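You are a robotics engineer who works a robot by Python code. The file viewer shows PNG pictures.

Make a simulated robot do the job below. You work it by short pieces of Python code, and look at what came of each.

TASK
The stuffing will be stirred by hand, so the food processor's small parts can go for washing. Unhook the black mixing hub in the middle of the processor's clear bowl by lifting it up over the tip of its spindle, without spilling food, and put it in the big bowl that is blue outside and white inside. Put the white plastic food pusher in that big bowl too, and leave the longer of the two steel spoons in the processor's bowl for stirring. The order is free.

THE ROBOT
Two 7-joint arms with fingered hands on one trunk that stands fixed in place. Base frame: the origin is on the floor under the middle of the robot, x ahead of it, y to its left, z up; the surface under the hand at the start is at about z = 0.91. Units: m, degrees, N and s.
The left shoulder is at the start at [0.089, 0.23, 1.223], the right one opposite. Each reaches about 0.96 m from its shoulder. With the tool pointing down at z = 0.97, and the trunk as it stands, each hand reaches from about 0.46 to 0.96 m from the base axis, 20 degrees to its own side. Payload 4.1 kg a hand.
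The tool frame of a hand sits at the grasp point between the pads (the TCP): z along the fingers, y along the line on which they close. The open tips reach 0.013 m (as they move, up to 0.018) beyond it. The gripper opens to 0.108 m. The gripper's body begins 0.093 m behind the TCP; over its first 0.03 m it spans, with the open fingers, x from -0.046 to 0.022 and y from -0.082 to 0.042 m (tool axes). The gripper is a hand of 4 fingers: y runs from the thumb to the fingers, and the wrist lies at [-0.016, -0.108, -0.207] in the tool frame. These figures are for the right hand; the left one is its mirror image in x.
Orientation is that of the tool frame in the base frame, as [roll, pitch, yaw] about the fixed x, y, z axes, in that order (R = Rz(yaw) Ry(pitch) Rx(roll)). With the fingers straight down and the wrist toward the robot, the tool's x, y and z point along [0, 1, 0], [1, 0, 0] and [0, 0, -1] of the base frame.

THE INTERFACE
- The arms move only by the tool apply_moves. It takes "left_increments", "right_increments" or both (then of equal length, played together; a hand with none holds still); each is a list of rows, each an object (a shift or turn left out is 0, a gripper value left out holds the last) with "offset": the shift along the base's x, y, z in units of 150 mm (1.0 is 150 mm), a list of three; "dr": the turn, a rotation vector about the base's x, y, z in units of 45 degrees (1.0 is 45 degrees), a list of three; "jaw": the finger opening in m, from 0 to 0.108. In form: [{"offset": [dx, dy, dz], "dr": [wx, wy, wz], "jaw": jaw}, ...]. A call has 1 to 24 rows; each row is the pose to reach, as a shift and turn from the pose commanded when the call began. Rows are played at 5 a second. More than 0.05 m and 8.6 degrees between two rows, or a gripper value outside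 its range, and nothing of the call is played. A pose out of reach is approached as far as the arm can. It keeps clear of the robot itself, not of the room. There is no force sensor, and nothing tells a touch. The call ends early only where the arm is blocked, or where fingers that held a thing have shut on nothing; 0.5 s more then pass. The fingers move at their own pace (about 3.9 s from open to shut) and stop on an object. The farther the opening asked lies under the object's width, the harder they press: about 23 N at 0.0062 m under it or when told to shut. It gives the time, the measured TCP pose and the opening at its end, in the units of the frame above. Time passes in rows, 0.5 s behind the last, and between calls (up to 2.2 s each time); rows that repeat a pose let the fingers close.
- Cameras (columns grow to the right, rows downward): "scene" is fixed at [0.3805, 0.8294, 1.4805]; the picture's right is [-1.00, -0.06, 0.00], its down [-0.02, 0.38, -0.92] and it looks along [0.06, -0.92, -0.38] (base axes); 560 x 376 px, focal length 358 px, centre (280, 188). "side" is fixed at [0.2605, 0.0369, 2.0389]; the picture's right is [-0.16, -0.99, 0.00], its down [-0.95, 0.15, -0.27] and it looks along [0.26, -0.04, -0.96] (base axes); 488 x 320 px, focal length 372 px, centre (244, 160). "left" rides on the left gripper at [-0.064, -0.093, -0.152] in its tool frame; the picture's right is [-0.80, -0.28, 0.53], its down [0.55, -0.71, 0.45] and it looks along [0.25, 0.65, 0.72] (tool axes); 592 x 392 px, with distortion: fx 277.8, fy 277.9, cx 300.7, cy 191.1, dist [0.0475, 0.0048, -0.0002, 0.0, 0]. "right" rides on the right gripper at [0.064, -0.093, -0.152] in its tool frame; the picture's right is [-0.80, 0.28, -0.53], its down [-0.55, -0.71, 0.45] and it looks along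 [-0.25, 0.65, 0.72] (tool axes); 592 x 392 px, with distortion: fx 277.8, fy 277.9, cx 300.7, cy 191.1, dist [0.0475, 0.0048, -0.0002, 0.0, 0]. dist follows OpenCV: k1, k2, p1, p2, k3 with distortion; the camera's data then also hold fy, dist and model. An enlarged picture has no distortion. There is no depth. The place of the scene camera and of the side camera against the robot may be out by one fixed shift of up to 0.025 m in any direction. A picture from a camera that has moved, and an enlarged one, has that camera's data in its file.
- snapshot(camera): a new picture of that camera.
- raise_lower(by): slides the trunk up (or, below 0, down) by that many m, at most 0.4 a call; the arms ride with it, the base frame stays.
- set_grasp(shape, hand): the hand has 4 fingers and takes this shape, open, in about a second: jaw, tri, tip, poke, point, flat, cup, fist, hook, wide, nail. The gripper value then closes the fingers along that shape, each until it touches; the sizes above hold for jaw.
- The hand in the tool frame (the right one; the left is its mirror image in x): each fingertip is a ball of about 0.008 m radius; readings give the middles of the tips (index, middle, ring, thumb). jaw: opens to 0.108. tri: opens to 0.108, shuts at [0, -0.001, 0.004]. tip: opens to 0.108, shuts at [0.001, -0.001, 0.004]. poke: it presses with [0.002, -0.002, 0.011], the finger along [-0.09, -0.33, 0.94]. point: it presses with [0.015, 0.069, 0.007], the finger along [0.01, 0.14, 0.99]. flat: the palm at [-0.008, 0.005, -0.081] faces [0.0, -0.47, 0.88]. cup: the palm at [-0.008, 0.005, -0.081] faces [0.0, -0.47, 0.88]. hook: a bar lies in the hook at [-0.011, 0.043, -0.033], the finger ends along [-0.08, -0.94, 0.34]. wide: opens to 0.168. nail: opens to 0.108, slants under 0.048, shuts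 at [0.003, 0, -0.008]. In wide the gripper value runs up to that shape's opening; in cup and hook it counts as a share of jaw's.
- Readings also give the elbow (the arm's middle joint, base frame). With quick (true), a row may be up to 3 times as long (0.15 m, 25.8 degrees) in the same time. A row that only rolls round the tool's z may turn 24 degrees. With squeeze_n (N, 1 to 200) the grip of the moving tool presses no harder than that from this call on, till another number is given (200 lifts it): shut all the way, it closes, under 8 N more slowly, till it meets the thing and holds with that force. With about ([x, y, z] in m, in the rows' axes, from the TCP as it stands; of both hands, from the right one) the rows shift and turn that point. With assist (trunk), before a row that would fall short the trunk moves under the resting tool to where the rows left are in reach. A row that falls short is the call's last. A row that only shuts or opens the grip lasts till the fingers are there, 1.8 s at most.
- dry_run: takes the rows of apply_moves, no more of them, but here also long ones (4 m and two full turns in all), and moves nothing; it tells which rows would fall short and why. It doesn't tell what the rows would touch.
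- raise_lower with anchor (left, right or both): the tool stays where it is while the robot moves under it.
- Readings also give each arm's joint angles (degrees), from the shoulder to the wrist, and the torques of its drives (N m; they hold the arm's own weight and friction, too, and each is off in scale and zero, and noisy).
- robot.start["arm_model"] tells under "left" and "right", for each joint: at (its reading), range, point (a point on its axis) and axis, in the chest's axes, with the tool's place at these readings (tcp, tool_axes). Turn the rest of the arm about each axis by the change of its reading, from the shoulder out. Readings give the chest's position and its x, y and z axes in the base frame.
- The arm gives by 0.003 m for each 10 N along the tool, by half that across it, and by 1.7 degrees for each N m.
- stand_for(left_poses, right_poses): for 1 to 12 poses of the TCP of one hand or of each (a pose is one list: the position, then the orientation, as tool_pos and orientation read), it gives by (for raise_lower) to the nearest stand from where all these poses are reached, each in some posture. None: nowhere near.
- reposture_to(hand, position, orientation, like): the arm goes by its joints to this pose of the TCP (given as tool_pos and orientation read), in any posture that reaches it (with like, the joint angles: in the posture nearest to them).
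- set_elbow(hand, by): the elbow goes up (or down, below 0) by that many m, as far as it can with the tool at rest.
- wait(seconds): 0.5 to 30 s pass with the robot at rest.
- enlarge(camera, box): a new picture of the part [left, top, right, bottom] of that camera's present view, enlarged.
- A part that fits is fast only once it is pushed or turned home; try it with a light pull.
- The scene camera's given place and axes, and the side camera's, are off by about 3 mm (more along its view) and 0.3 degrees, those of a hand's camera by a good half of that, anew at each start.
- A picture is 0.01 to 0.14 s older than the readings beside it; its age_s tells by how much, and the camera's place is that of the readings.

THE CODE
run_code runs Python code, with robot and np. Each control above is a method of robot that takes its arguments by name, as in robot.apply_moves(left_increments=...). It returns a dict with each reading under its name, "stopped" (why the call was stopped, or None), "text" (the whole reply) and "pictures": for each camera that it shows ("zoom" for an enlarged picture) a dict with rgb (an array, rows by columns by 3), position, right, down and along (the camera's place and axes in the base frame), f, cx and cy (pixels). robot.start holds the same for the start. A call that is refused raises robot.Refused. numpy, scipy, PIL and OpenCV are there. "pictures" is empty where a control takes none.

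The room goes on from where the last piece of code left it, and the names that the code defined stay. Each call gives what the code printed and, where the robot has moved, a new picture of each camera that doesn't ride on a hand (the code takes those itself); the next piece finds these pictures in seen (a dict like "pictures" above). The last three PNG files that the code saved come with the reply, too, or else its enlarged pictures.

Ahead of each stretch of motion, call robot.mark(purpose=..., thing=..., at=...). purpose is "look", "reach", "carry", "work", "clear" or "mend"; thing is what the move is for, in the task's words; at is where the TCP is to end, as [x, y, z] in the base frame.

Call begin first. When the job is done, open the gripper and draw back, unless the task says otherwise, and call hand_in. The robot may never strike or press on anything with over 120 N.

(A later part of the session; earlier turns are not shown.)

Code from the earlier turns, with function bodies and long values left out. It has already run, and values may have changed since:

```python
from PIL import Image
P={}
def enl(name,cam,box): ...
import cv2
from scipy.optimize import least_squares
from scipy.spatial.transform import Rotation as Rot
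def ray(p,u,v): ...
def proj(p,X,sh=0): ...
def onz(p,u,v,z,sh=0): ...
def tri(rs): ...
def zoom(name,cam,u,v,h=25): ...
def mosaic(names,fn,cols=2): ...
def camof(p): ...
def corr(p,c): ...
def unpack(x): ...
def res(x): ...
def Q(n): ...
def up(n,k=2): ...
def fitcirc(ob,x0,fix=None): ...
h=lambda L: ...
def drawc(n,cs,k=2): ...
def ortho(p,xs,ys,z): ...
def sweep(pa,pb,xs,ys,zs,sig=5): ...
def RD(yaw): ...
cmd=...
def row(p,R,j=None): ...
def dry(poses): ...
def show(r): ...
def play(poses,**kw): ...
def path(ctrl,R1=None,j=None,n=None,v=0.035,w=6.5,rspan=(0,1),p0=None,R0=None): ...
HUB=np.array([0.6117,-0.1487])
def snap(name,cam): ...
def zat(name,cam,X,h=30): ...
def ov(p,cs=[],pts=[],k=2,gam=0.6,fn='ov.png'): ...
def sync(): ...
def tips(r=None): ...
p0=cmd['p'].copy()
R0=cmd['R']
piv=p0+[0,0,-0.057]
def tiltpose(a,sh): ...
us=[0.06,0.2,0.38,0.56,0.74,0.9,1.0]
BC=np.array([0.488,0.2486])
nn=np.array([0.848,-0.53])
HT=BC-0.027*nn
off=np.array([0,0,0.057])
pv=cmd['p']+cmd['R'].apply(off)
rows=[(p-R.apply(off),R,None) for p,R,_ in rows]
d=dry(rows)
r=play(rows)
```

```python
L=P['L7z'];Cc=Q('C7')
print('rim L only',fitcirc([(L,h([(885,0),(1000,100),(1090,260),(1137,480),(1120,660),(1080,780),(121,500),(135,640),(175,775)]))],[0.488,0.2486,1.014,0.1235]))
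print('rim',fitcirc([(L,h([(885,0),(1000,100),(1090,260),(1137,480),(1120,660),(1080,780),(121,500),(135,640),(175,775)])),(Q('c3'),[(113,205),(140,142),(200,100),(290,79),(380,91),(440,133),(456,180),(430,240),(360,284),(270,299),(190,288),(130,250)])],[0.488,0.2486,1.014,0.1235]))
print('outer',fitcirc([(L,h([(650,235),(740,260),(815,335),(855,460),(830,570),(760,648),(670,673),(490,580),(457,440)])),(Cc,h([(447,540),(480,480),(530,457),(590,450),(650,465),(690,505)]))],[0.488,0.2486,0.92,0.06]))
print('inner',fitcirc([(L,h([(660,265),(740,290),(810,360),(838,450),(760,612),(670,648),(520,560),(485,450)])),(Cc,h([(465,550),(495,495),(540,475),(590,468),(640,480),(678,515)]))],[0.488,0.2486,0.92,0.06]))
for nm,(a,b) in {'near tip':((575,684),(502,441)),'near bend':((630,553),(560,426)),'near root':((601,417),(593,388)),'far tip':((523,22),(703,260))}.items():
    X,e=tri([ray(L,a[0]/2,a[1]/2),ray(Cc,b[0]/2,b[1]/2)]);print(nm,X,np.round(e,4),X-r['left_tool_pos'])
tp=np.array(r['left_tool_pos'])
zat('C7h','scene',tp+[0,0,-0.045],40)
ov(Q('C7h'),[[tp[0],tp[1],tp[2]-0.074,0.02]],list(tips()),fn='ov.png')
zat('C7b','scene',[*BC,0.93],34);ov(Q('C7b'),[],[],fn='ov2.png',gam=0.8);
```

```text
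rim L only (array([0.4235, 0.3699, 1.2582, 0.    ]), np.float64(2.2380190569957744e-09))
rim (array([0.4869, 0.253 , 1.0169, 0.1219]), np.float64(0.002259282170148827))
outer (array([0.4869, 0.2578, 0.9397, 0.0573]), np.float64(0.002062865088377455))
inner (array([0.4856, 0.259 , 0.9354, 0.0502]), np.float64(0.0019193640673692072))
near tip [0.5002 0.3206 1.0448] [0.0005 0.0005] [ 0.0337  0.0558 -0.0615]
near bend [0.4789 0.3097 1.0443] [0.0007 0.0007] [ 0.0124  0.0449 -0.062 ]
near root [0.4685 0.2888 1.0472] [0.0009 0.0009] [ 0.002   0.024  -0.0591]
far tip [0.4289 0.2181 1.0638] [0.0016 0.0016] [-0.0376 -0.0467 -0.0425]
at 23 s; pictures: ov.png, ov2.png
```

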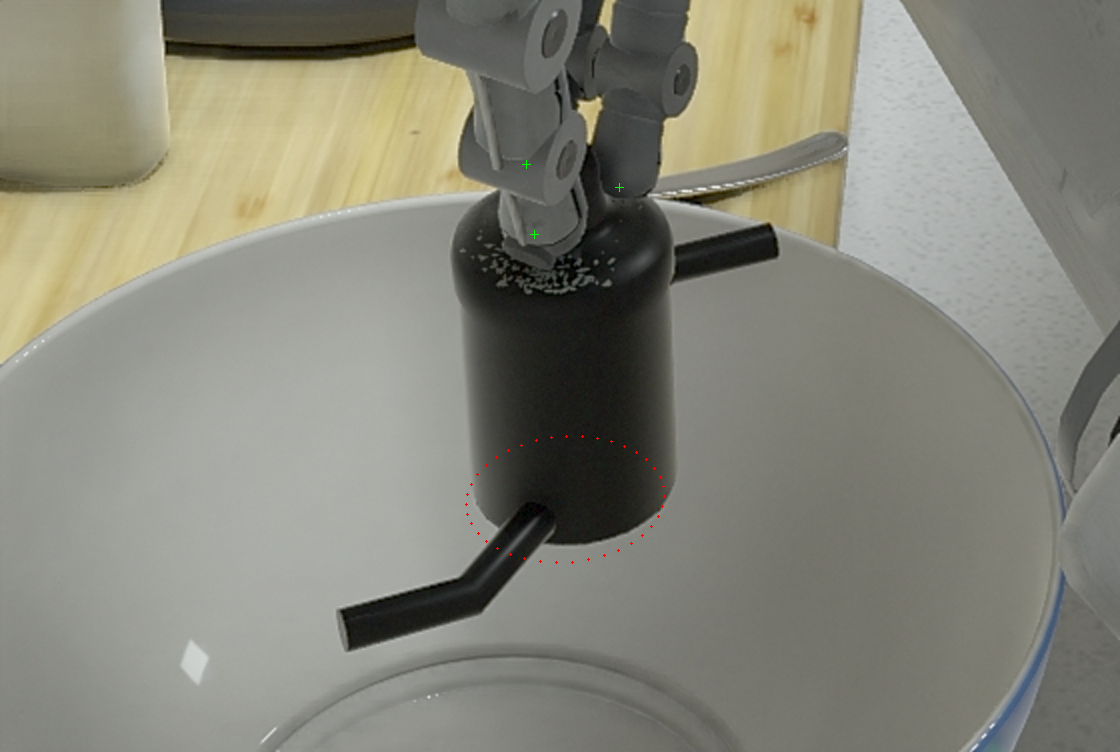

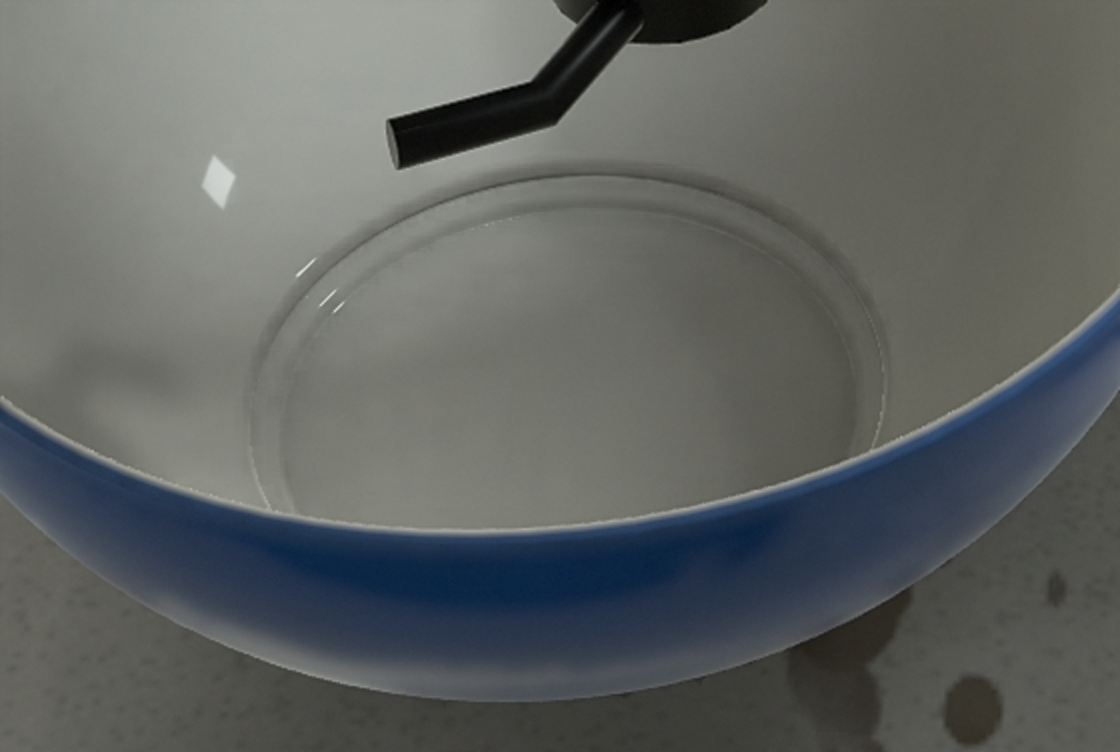

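```python
def fitzr(p,pts,c,x0):
    s=least_squares(lambda x:[np.linalg.norm(onz(p,u,v,x[0])[:2]-c)-x[1] for u,v in pts],x0);return s.x,np.abs(s.fun).max()
print(fitzr(Q('C7b'),h([(283,420),(310,345),(400,260),(500,220),(590,208),(700,224),(800,285),(856,390),(846,455)]),BC,[0.92,0.05]))
print(fitzr(Q('C7b'),h([(249,420),(270,320),(400,220),(500,184),(590,174),(700,190),(810,245),(886,385),(875,440)]),BC,[0.92,0.05]))
print('hub bottom',fitzr(Q('C7h'),h([(476,505),(500,530),(560,544),(600,541),(640,525),(664,510),(675,475)]),tp[:2]+[-0.002,-0.001],[1.03,0.02]))
print(tri([ray(L,500/2,560/2),ray(Q('C7b'),327/2,298/2)]))
# pusher base outline
for u,v in [(206,285),(240,300),(300,311),(360,311),(388,300),(395,285)]: print(onz(Q('P_c'),u,v,0.9343))
for u,v in [(212,262),(222,283),(248,290),(275,283),(287,255)]: print(onz(Q('P_s'),u,v,0.9343))
```

```text
(array([0.9232, 0.0533]), np.float64(0.0006824875654630538))
(array([0.9269, 0.0592]), np.float64(0.002277063789315803))
hub bottom (array([1.0365, 0.0207]), np.float64(0.0006515980386161864))
(array([0.5286, 0.2697, 0.9666]), [np.float64(0.002019900053948982), np.float64(0.002019900053949092)])
[ 0.7063 -0.0073  0.9343]
[0.6877 0.0035 0.9343]
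[0.6593 0.0104 0.9343]
[0.6336 0.0088 0.9343]
[ 0.6237 -0.0005  0.9343]
[ 0.6235 -0.0125  0.9343]
[0.6405 0.014  0.9343]
[0.629  0.0108 0.9343]
[ 0.6234 -0.0012  0.9343]
[ 0.6248 -0.0147  0.9343]
[ 0.6382 -0.0228  0.9343]
at 23 s; pictures: none, as the robot has not moved
```

```python
sync()
T=np.array([0.4647,0.2525,0.9935])
robot.mark(purpose='carry',thing='black mixing hub',at=T.tolist())
p0=cmd['p'].copy()
rows=[(np.r_[p0[:2]+(T-p0)[:2]*a,p0[2]+(T-p0)[2]*b],cmd['R'],None) for a,b in zip([.15,.45,.75,.95,1,1,1,1,1],[.08,.25,.45,.64,.79,.89,.95,.985,1])]
r=play(rows)
ov(zat('L8z','left',[*BC,0.95],110));
zat('C8','scene',[*BC,0.97],60);ov(Q('C8'),[[0.4627,0.2515,0.923,0.0207]],fn='ov2.png',gam=0.8)
zat('S8','side',[*BC,0.95],40);ov(Q('S8'),fn='ov3.png',gam=0.8);
```

```text
stopped None t 24.9
left_tool_pos [0.4665, 0.2516, 0.9967]
left_orientation [179.5, 0.0, -11.1]
left_width 0.0103
left_fingertips [[-0.0102, 0.0088, 0.0035], [0.0088, 0.012, 0.003], [0.0271, -0.0038, -0.071], [-0.0003, -0.0136, 0.0032]]
left_joint angles [40.7, 74.8, -26.8, 127.5, 116.5, -76.8, -43.5]
left_joint torques [12.26, 11.34, 5.74, 1.3, 0.58, 0.29, 0.16]
left_elbow [0.2499, 0.5843, 1.1467]
chest position [0.0044, 0.0003, 1.1897]
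at 25 s; pictures: scene, side, ov.png, ov2.png, ov3.png
```

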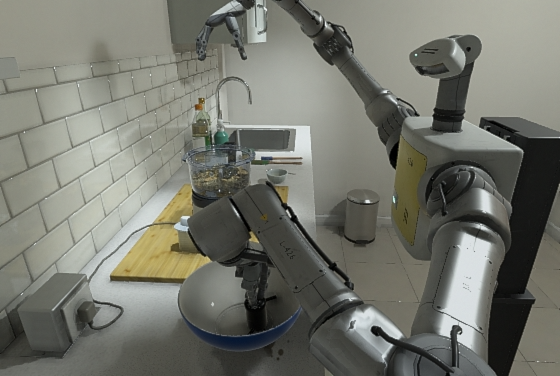

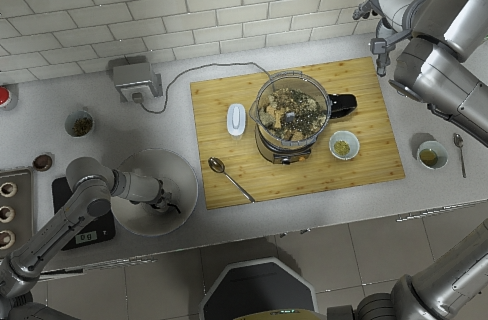

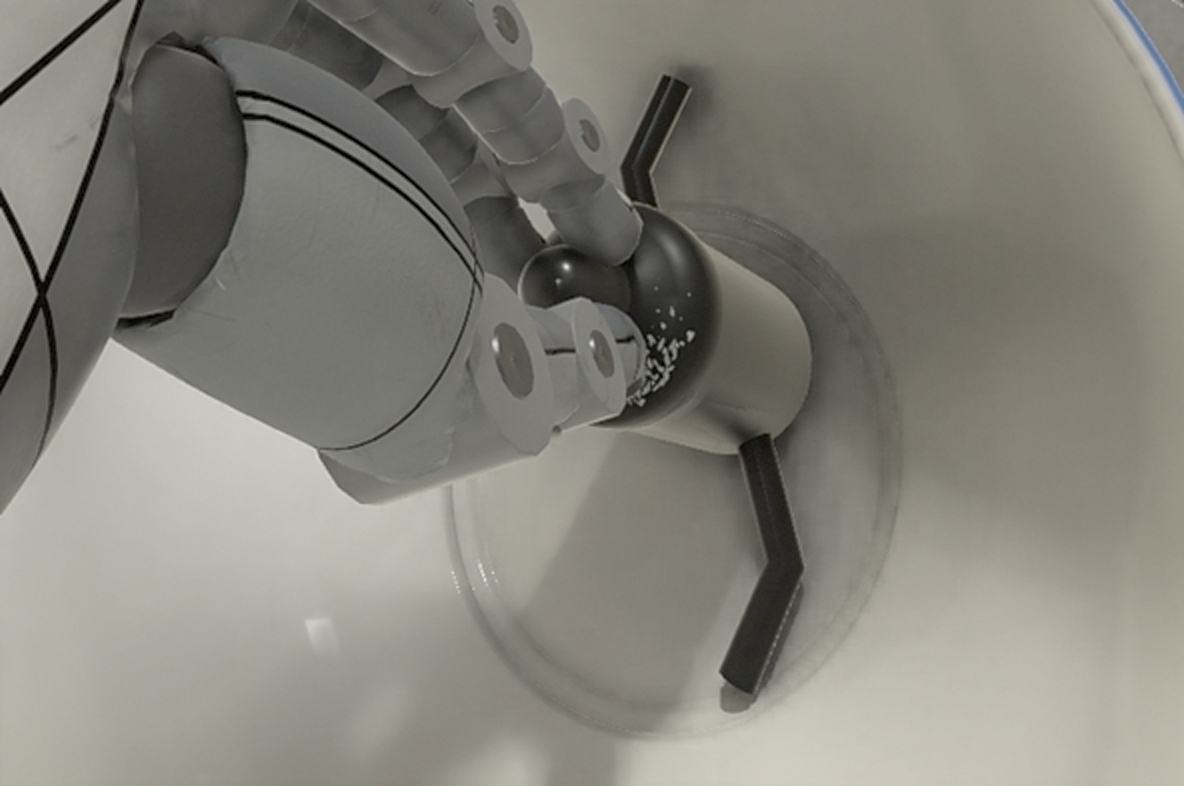

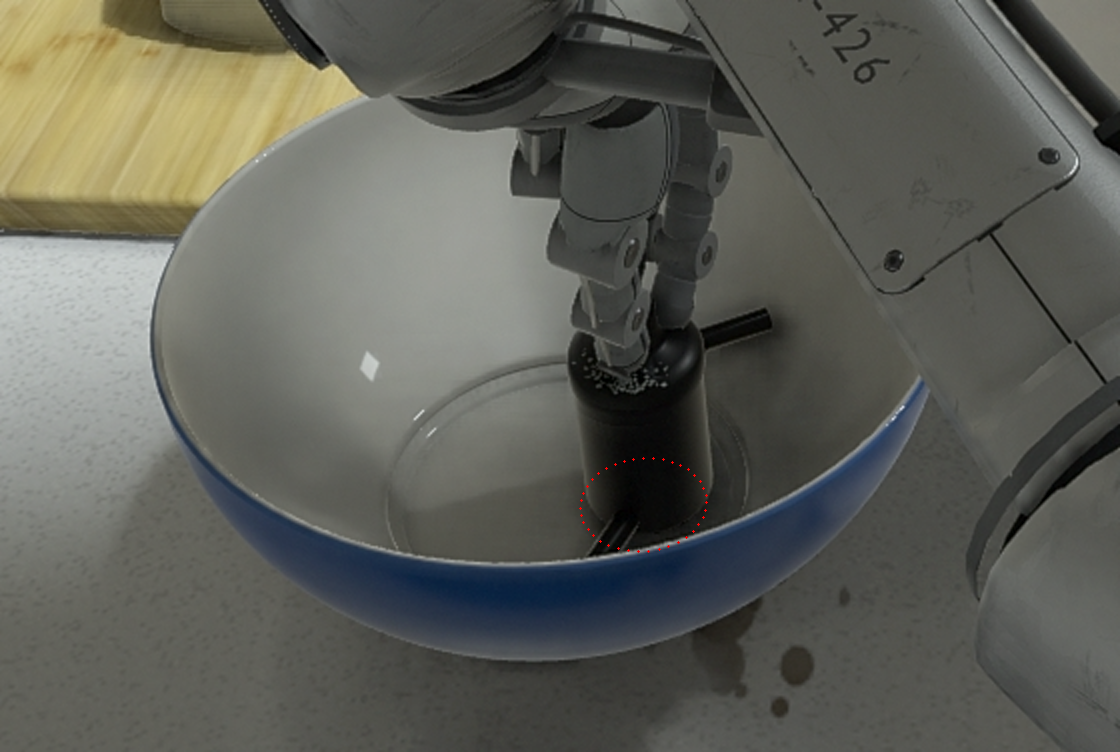

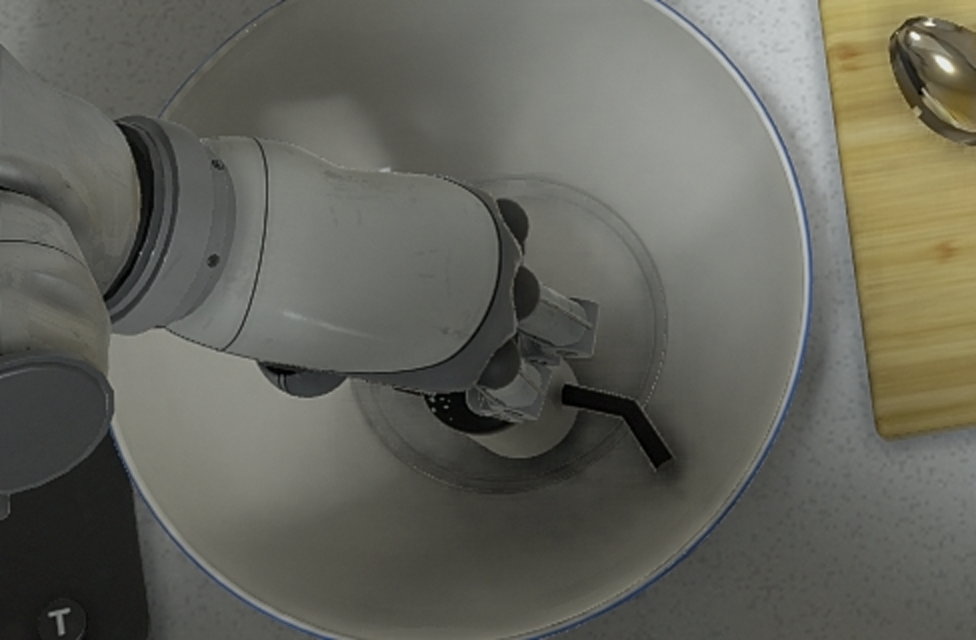

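```python
robot.mark(purpose='clear',thing='black mixing hub',at=[0.467,0.25,1.04])
r=play([(cmd['p']+[0,0,0.0025],cmd['R'],0.04),(cmd['p']+[0,0,0.0025],cmd['R'],0.04),(cmd['p']+[0,0,0.003],cmd['R'],0.04)])
ov(zat('L9z','left',[*BC,0.95],110));
rimpts=np.array([onz(Q('s1'),u/2,v/2,1.166) for u,v in [(258,122),(225,170),(205,225),(185,260),(165,295),(162,315),(175,338),(210,365),(240,385),(270,425)]]);print(rimpts)
t=np.linspace(0,2*np.pi,90)
OB=np.vstack([np.c_[HUB[0]+rr*np.cos(t),HUB[1]+rr*np.sin(t),0*t+z] for rr,z in[(0.096,1.166),(0.095,1.155),(0.091,1.14),(0.09,1.12),(0.089,1.10),(0.088,1.08),(0.093,1.06),(0.095,1.04),(0.097,1.02),(0.097,1.0),(0.098,0.97)]]+[np.linspace(a,b,5) for a,b in zip(rimpts[:-1],rimpts[1:])])
def handpts(o=0.04):
    e=o/2+0.008;S=[]
    def cap(a,b,ra,rb):
        for s in np.linspace(0,1,6): S.append(np.r_[np.array(a)*(1-s)+np.array(b)*s,ra*(1-s)+rb*s])
    for x in(-0.011,0.010):
        cap([x,e,0.004],[x,0.028+e*0.55,-0.04],0.008,0.012);cap([x,0.028+e*0.55,-0.04],[x,0.03,-0.088],0.012,0.014)
    for x in(-0.01,0.012,0.036): cap([x,0.028,-0.092],[x*0.7+0.003,-0.025,-0.155],0.015,0.02)
    cap([0.03,0.03,-0.088],[0.028,0.02,-0.04],0.012,0.012);cap([0.028,0.02,-0.04],[0.028,-0.005,-0.04],0.012,0.012)
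    cap([0,-e,0.003],[0,-0.03-e*0.5,-0.05],0.009,0.016);cap([0,-0.03-e*0.5,-0.05],[0,-0.04,-0.11],0.016,0.022)
    cap([0.016,-0.05,-0.16],[0.016,-0.108,-0.207],0.035,0.06);S.append([-0.064,-0.093,-0.16,0.03])
    return np.array(S)
def clear(p,R,o=0.04,OB=OB):
    S=handpts(o);W=p+R.apply(S[:,:3]);D=np.linalg.norm(W[:,None]-OB[None],axis=2)-S[:,3:]
    return D.min()
PU=np.array([0.6645,-0.0098])
for tl in(0,8,12):
    Rp=RD(-11)*Rot.from_euler('x',-tl,degrees=True)
    print(tl,Rp.apply([0,0,1]),[round(clear(np.r_[PU,1.024+dz]+[0,max(0,dz-0.025)*0.5,0],Rp),3) for dz in(0,0.012,0.025,0.04,0.06,0.08,0.1)])
```

```text
stopped None t 26.0
left_tool_pos [0.465, 0.2491, 0.997]
left_orientation [179.6, 0.2, -11.2]
left_width 0.0276
left_fingertips [[-0.01, 0.0208, 0.0039], [0.0094, 0.0218, 0.0045], [0.0268, -0.0074, -0.0674], [0.0002, -0.0227, 0.0032]]
left_joint angles [40.8, 74.8, -26.8, 127.7, 116.6, -76.9, -43.1]
left_joint torques [15.76, 13.04, 8.27, 0.19, -0.25, 0.48, 0.09]
left_elbow [0.2482, 0.5835, 1.1496]
chest position [0.0046, -0.0001, 1.1896]
[[ 0.6923 -0.0929  1.166 ]
 [ 0.672  -0.0747  1.166 ]
 [ 0.6477 -0.0617  1.166 ]
 [ 0.633  -0.0505  1.166 ]
 [ 0.6184 -0.0393  1.166 ]
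 [ 0.6095 -0.0366  1.166 ]
 [ 0.5982 -0.0403  1.166 ]
 [ 0.5838 -0.053   1.166 ]
 [ 0.5729 -0.064   1.166 ]
 [ 0.5532 -0.0733  1.166 ]]
0 [-0. -0. -1.] [np.float64(0.0), np.float64(0.005), np.float64(0.006), np.float64(0.011), np.float64(0.018), np.float64(0.022), np.float64(0.026)]
8 [-0.0266 -0.1366 -0.9903] [np.float64(0.008), np.float64(0.01), np.float64(0.01), np.float64(0.017), np.float64(0.025), np.float64(0.027), np.float64(0.031)]
12 [-0.0397 -0.2041 -0.9781] [np.float64(0.01), np.float64(0.013), np.float64(0.012), np.float64(0.019), np.float64(0.028), np.float64(0.028), np.float64(0.034)]
at 26 s; pictures: scene, side, ov.png
```

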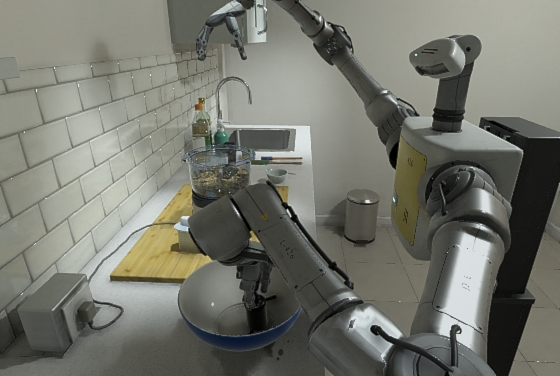

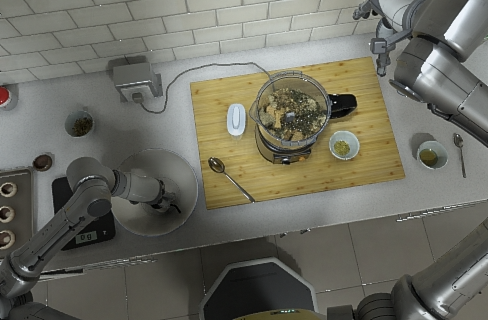

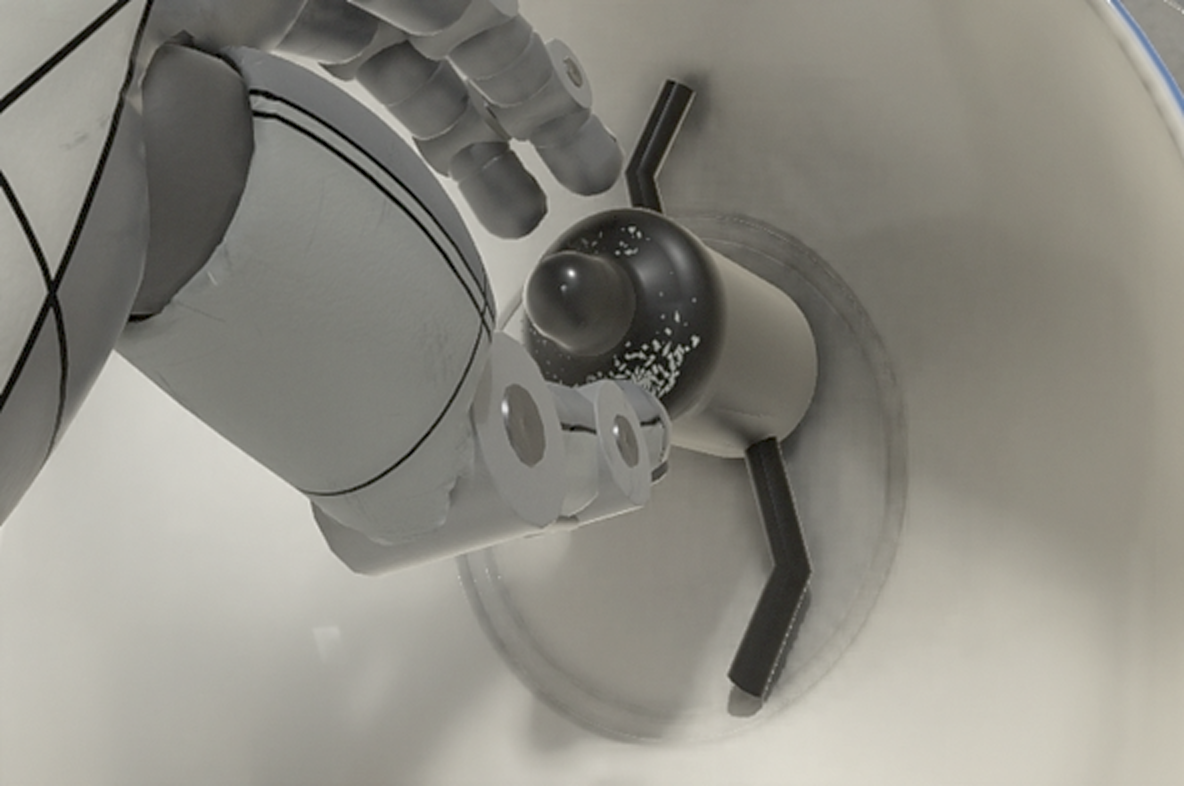

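```python
Rp=RD(-11)*Rot.from_euler('x',-9,degrees=True)
p0=cmd['p']
pre=np.array([0.668,0.0,1.062])
rows=path([[p0[0],p0[1],1.11],[0.66,0.075,1.125],pre],Rp,j=0.037,n=15,rspan=(0.15,0.8))
print([(q[0].round(3).tolist(),round(clear(q[0],q[1]),3)) for q in rows])
d=dry(rows)
if 'every row is in reach' in d['text']:
    robot.mark(purpose='reach',thing='white plastic food pusher',at=[*PU,1.0245])
    r=play(rows)
    p=zat('L10','left',[*PU,1.03],95)
    ov(p,[],[[*PU,1.0305],[0.6953,-0.0165,1.0305],[0.634,-0.0031,1.0305]]+list(tips()),gam=1.2)
    snap('L10f','left');up('L10f')
    zat('S10','side',[*PU,1.1],36);zat('C10','scene',[*PU,1.06],40);zat('R10','right',[0.65,-0.04,1.14],60);mosaic(['S10','C10','R10'],'mA.png')
```

```text
[([0.465, 0.252, 1.004], np.float64(0.272)), ([0.466, 0.251, 1.021], np.float64(0.267)), ([0.471, 0.247, 1.047], np.float64(0.257)), ([0.484, 0.235, 1.077], np.float64(0.241)), ([0.505, 0.216, 1.099], np.float64(0.22)), ([0.529, 0.194, 1.111], np.float64(0.191)), ([0.555, 0.17, 1.117], np.float64(0.161)), ([0.581, 0.146, 1.118], np.float64(0.132)), ([0.606, 0.12, 1.117], np.float64(0.105)), ([0.628, 0.093, 1.112], np.float64(0.081)), ([0.646, 0.064, 1.102], np.float64(0.06)), ([0.659, 0.036, 1.088], np.float64(0.044)), ([0.665, 0.016, 1.075], np.float64(0.034)), ([0.667, 0.004, 1.066], np.float64(0.024)), ([0.668, 0.0, 1.062], np.float64(0.021))]
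every row is in reach
left fingertips at the last pose, as now bent (base frame): [[0.653, -0.025, 1.063], [0.672, -0.03, 1.063], [0.698, 0.01, 1.123], [0.675, 0.025, 1.055]]
stopped None t 30.3
left_tool_pos [0.6694, -0.0005, 1.0626]
left_orientation [170.7, 0.2, -11.2]
left_width 0.0382
left_fingertips [[-0.0089, 0.0261, 0.0042], [0.0094, 0.0264, 0.0042], [0.0276, -0.0082, -0.06], [0.0028, -0.0273, 0.003]]
left_joint angles [73.2, 33.8, -41.0, 82.1, 106.5, -80.7, -41.5]
left_joint torques [26.03, 7.99, 8.46, 2.55, 0.03, 0.57, 0.06]
left_elbow [0.4504, 0.3438, 1.1525]
chest position [0.0053, -0.0012, 1.1898]
at 30 s; pictures: scene, side, ov.png, L10f_up.png, mA.png
```

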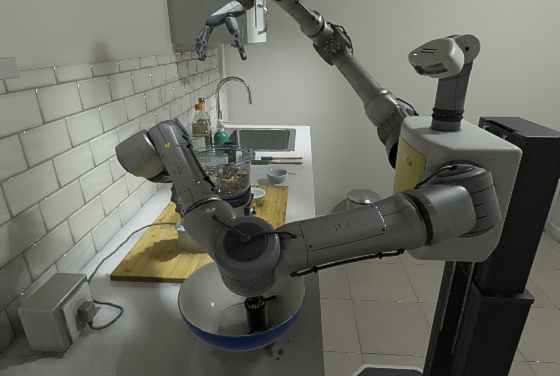

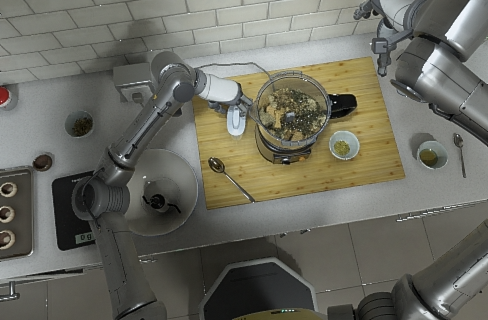

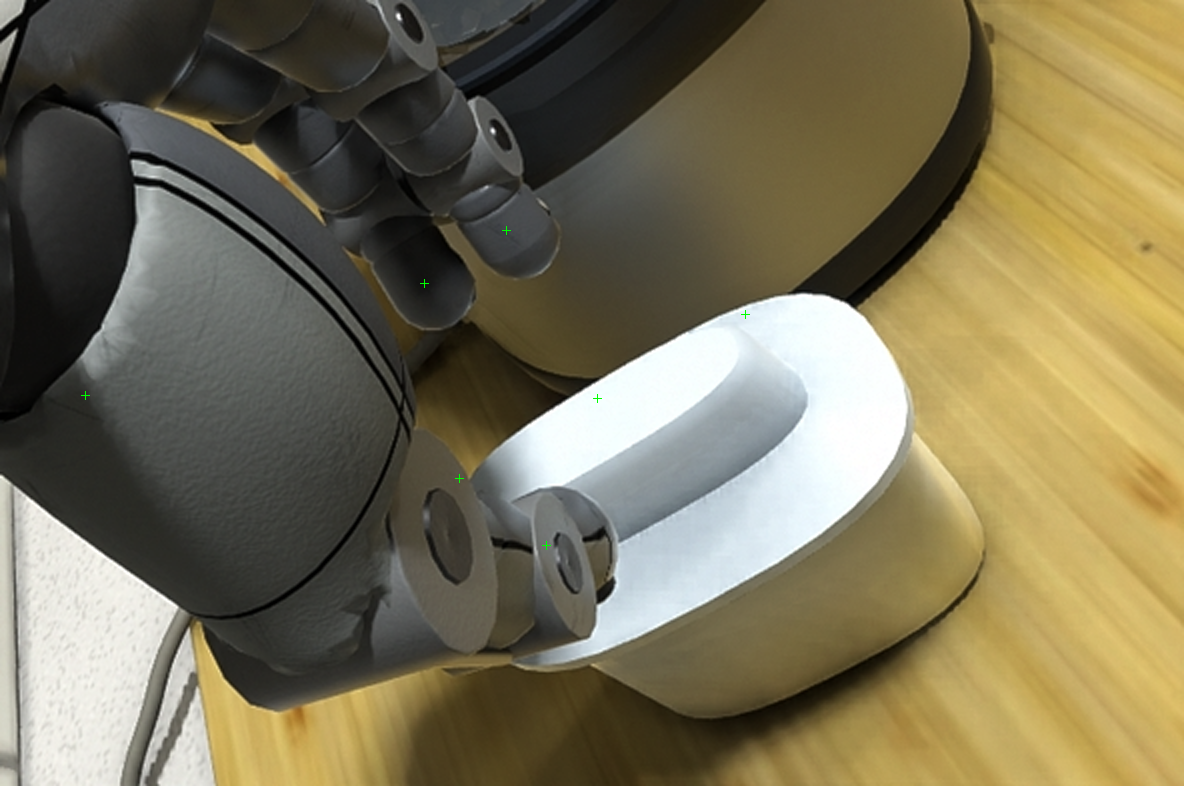

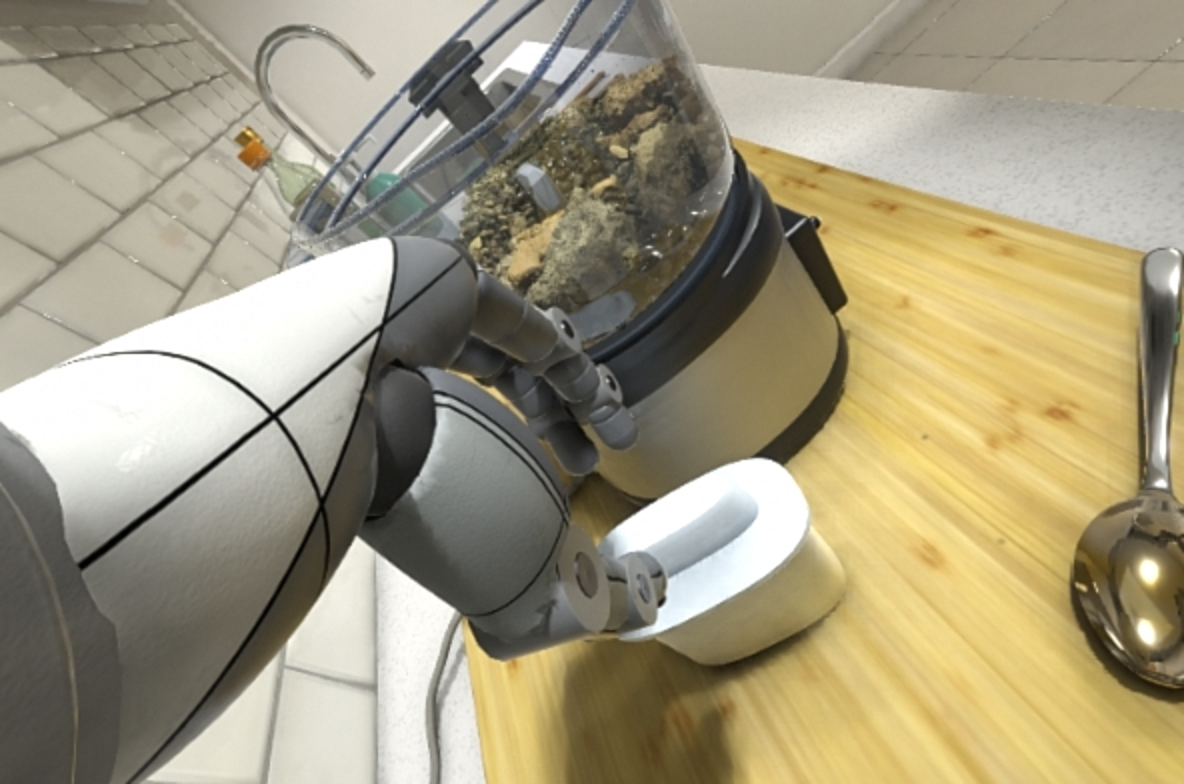

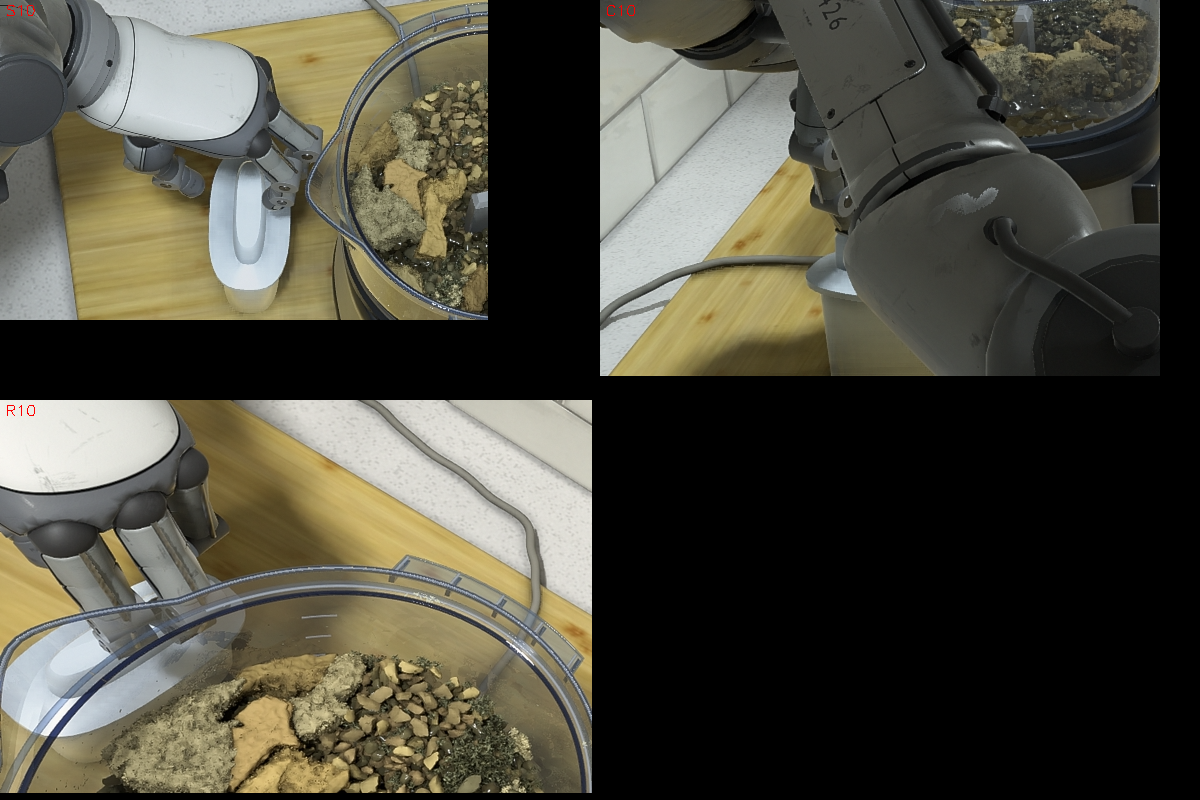

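```python
xs=np.arange(0.73,0.60,-0.00025);ys=np.arange(0.04,-0.06,-0.00025)
def og(p,z):
    a=ortho(p,xs,ys,z).copy()
    for x in np.arange(0.61,0.73,0.01): cv2.line(a,(0,int((0.73-x)/0.00025)),(400,int((0.73-x)/0.00025)),(255,0,0),1)
    for y in np.arange(-0.05,0.04,0.01): cv2.line(a,(int((0.04-y)/0.00025),0),(int((0.04-y)/0.00025),520),(255,0,0) if abs(y)>1e-6 else (0,0,255),1)
    return a
Image.fromarray(np.vstack([np.hstack([og(p,z) for p in(P['L10'],Q('P_s'),Q('P_c'))]) for z in(1.008,1.030)])).save('po.png')
zoom('SP10','left',560,235,120);up('SP10')
```

```text
at 30 s; pictures: po.png, SP10_up.png
```

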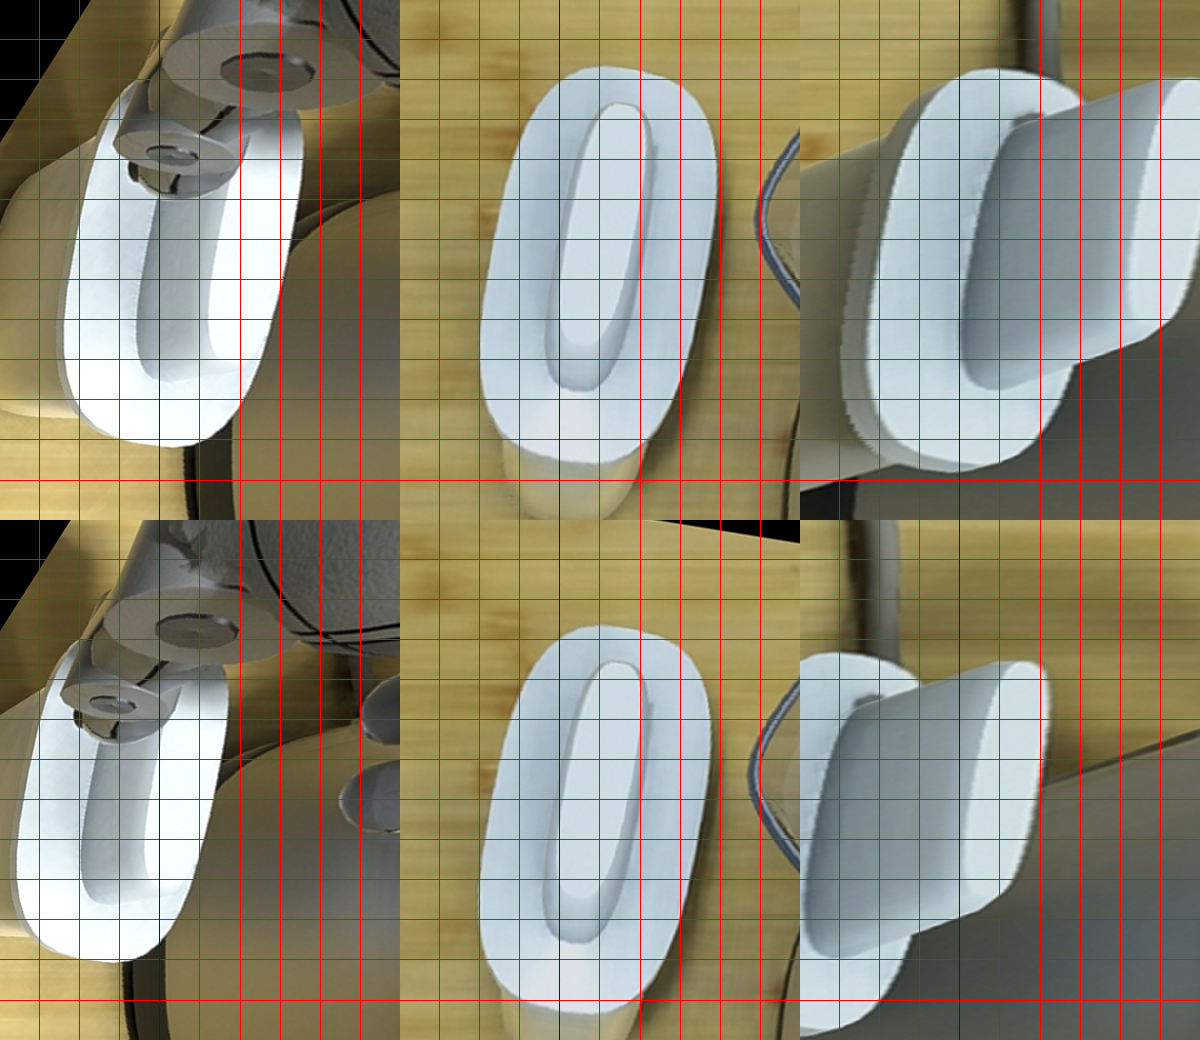

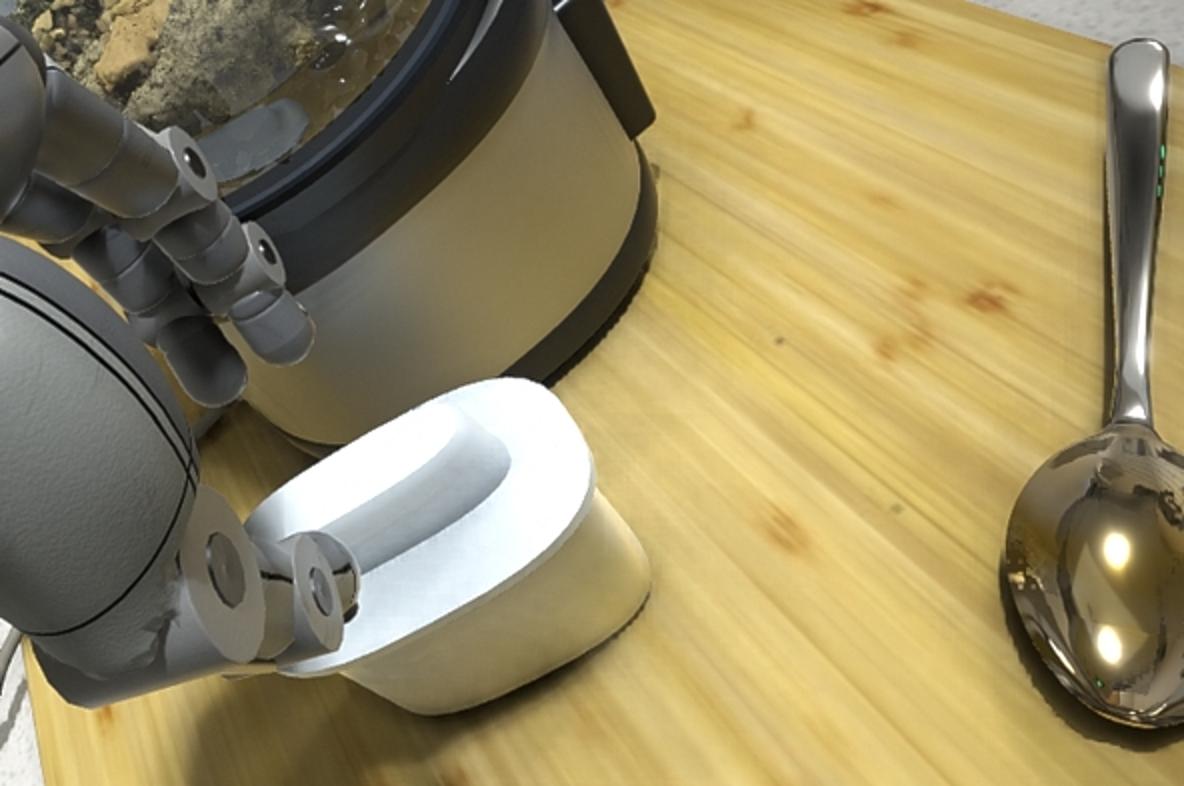

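```python
for a,b in [((779,341),(308,65)),((896,509),(217,51)),((985,298),(275,135)),((785,530),(232,14))]:
    print(onz(P['SP10'],a[0]/2,a[1]/2,0.9343),onz(Q('s5'),*b,0.9343),tri([ray(P['SP10'],a[0]/2,a[1]/2),ray(Q('s5'),*b)]))
print(P['SP10']['position'], np.array(r['left_tool_pos'])+Rot.from_euler('xyz',r['left_orientation'],degrees=True).apply([-0.064,-0.093,-0.152]))
zat('S10b','side',[*PU,1.06],16);ov(Q('S10b'),[],list(tips()));
```

```text
[ 0.557  -0.0196  0.9343] [ 0.5527 -0.0237  0.9343] (array([ 0.5548, -0.0241,  0.9262]), [np.float64(1.461126632004488e-05), np.float64(1.4611266320149185e-05)])
[0.5734 0.0331 0.9343] [0.5705 0.0305 0.9343] (array([0.5722, 0.0307, 0.9279]), [np.float64(0.00019239299780757723), np.float64(0.00019239299780744593)])
[0.5158 0.0068 0.9343] [0.5121 0.0034 0.9343] (array([0.5133, 0.0036, 0.928 ]), [np.float64(0.0004297616499021392), np.float64(0.00042976164990212796)])
[0.5957 0.0212 0.9343] [0.5927 0.0177 0.9343] (array([0.5949, 0.0179, 0.9264]), [np.float64(0.00029015546628427844), np.float64(0.0002901554662843364)])
[0.6284 0.1259 1.1978] [0.6297 0.126  1.1978]
at 30 s; pictures: ov.png
```

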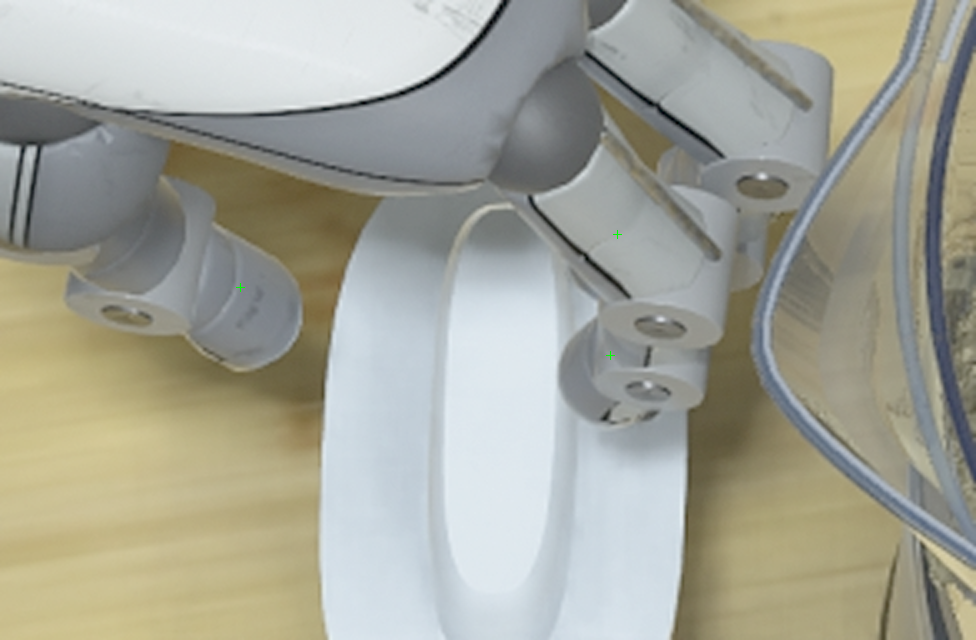

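```python
sync()
G=np.array([0.6678,-0.0066,1.0245])
r=play(path([[G[0],G[1],1.048],G],n=5))
print(tips())
ov(zat('L11','left',[*PU,1.03],95),[],list(tips()),gam=1.2)
zat('S11','side',[*PU,1.07],22);zat('R11','right',[0.65,-0.04,1.12],50);mosaic(['S11','R11'],'mA.png')
```

```text
stopped None t 31.7
left_tool_pos [0.6654, -0.007, 1.0231]
left_orientation [170.7, 0.2, -11.2]
left_width 0.0382
left_fingertips [[-0.0089, 0.0261, 0.0042], [0.0094, 0.0264, 0.0042], [0.0276, -0.0082, -0.06], [0.0028, -0.0273, 0.003]]
left_joint angles [70.5, 33.2, -43.3, 83.1, 105.0, -77.6, -42.9]
left_joint torques [25.92, 7.15, 8.47, 2.84, -0.12, 0.66, 0.06]
left_elbow [0.451, 0.3468, 1.1319]
chest position [0.0053, -0.0019, 1.1912]
[[ 0.6515 -0.0312  1.0232]
 [ 0.6694 -0.035   1.0232]
 [ 0.6961  0.005   1.0809]
 [ 0.6733  0.0184  1.0157]]
at 32 s; pictures: scene, side, ov.png, mA.png
```

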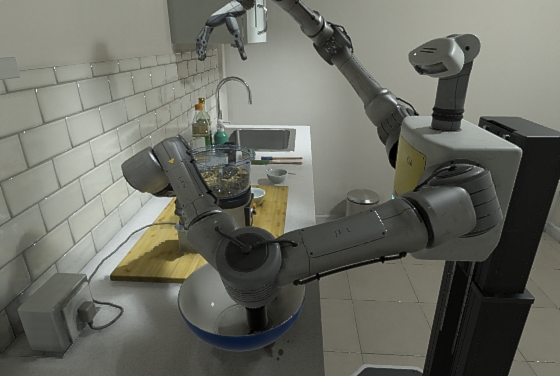

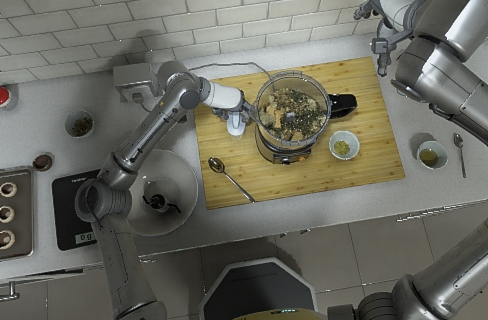

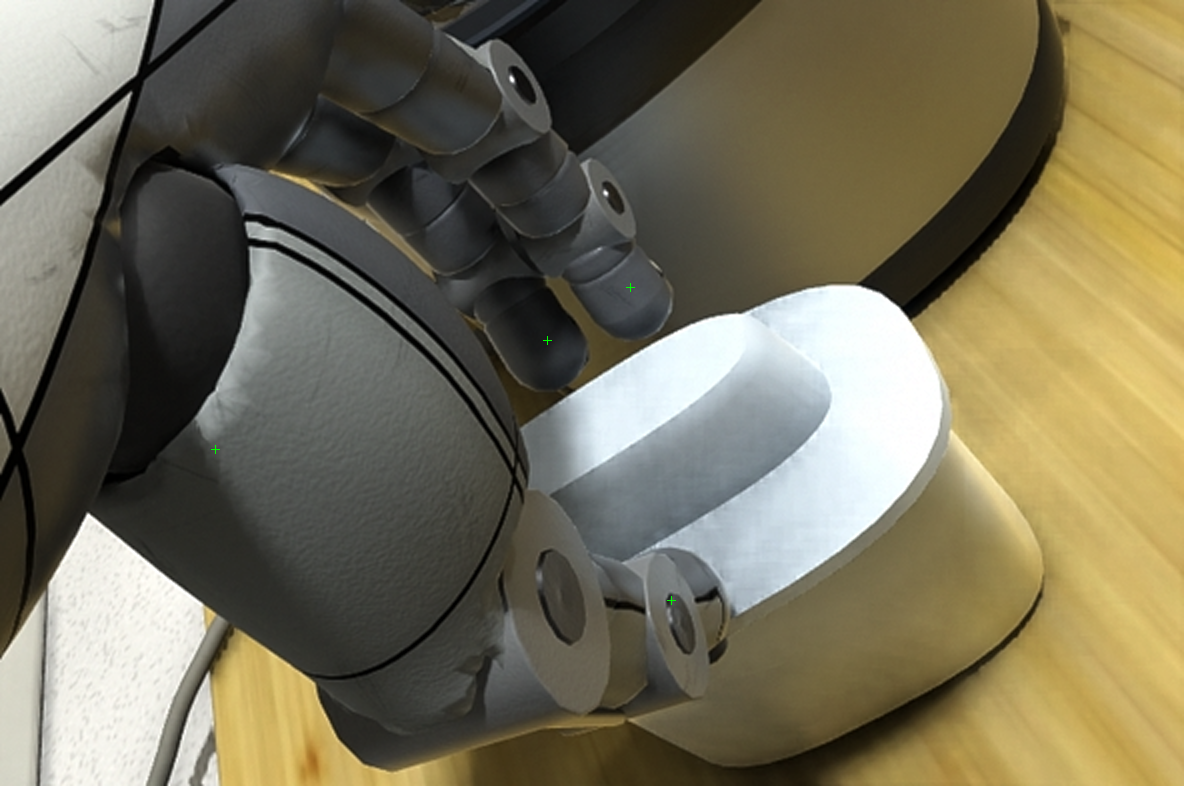

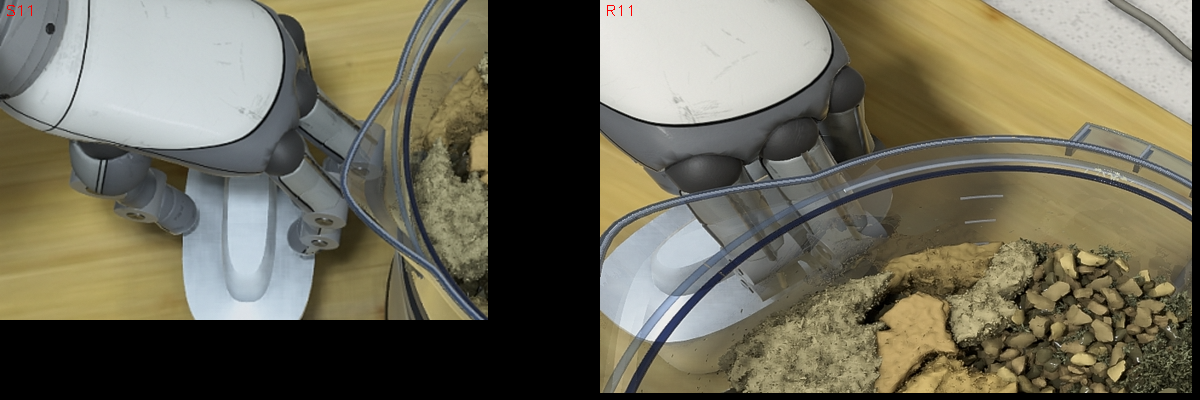

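```python
G=cmd['p']+[0.001,-0.002,0.0012];R=cmd['R']
r=play([(G,R,None),(G,R,0.0),(G,R,0.0)],squeeze_n=16)
ov(zat('L12','left',[*PU,1.03],95),[],list(tips()),gam=1.2)
zat('S12','side',[*PU,1.04],22);up('S12')
```

```text
stopped None t 34.0
left_tool_pos [0.667, -0.0098, 1.0251]
left_orientation [170.7, 0.2, -11.2]
left_width 0.0117
left_fingertips [[-0.0099, 0.0117, 0.0049], [0.0101, 0.0126, 0.0034], [0.0271, -0.0071, -0.0696], [0.0003, -0.0179, 0.003]]
left_joint angles [70.9, 32.9, -43.4, 82.6, 105.0, -77.7, -42.9]
left_joint torques [26.71, 7.21, 8.36, 2.53, -0.04, 0.56, 0.07]
left_elbow [0.4512, 0.3448, 1.1324]
chest position [0.0053, -0.0019, 1.1912]
at 34 s; pictures: scene, side, ov.png, S12_up.png
```

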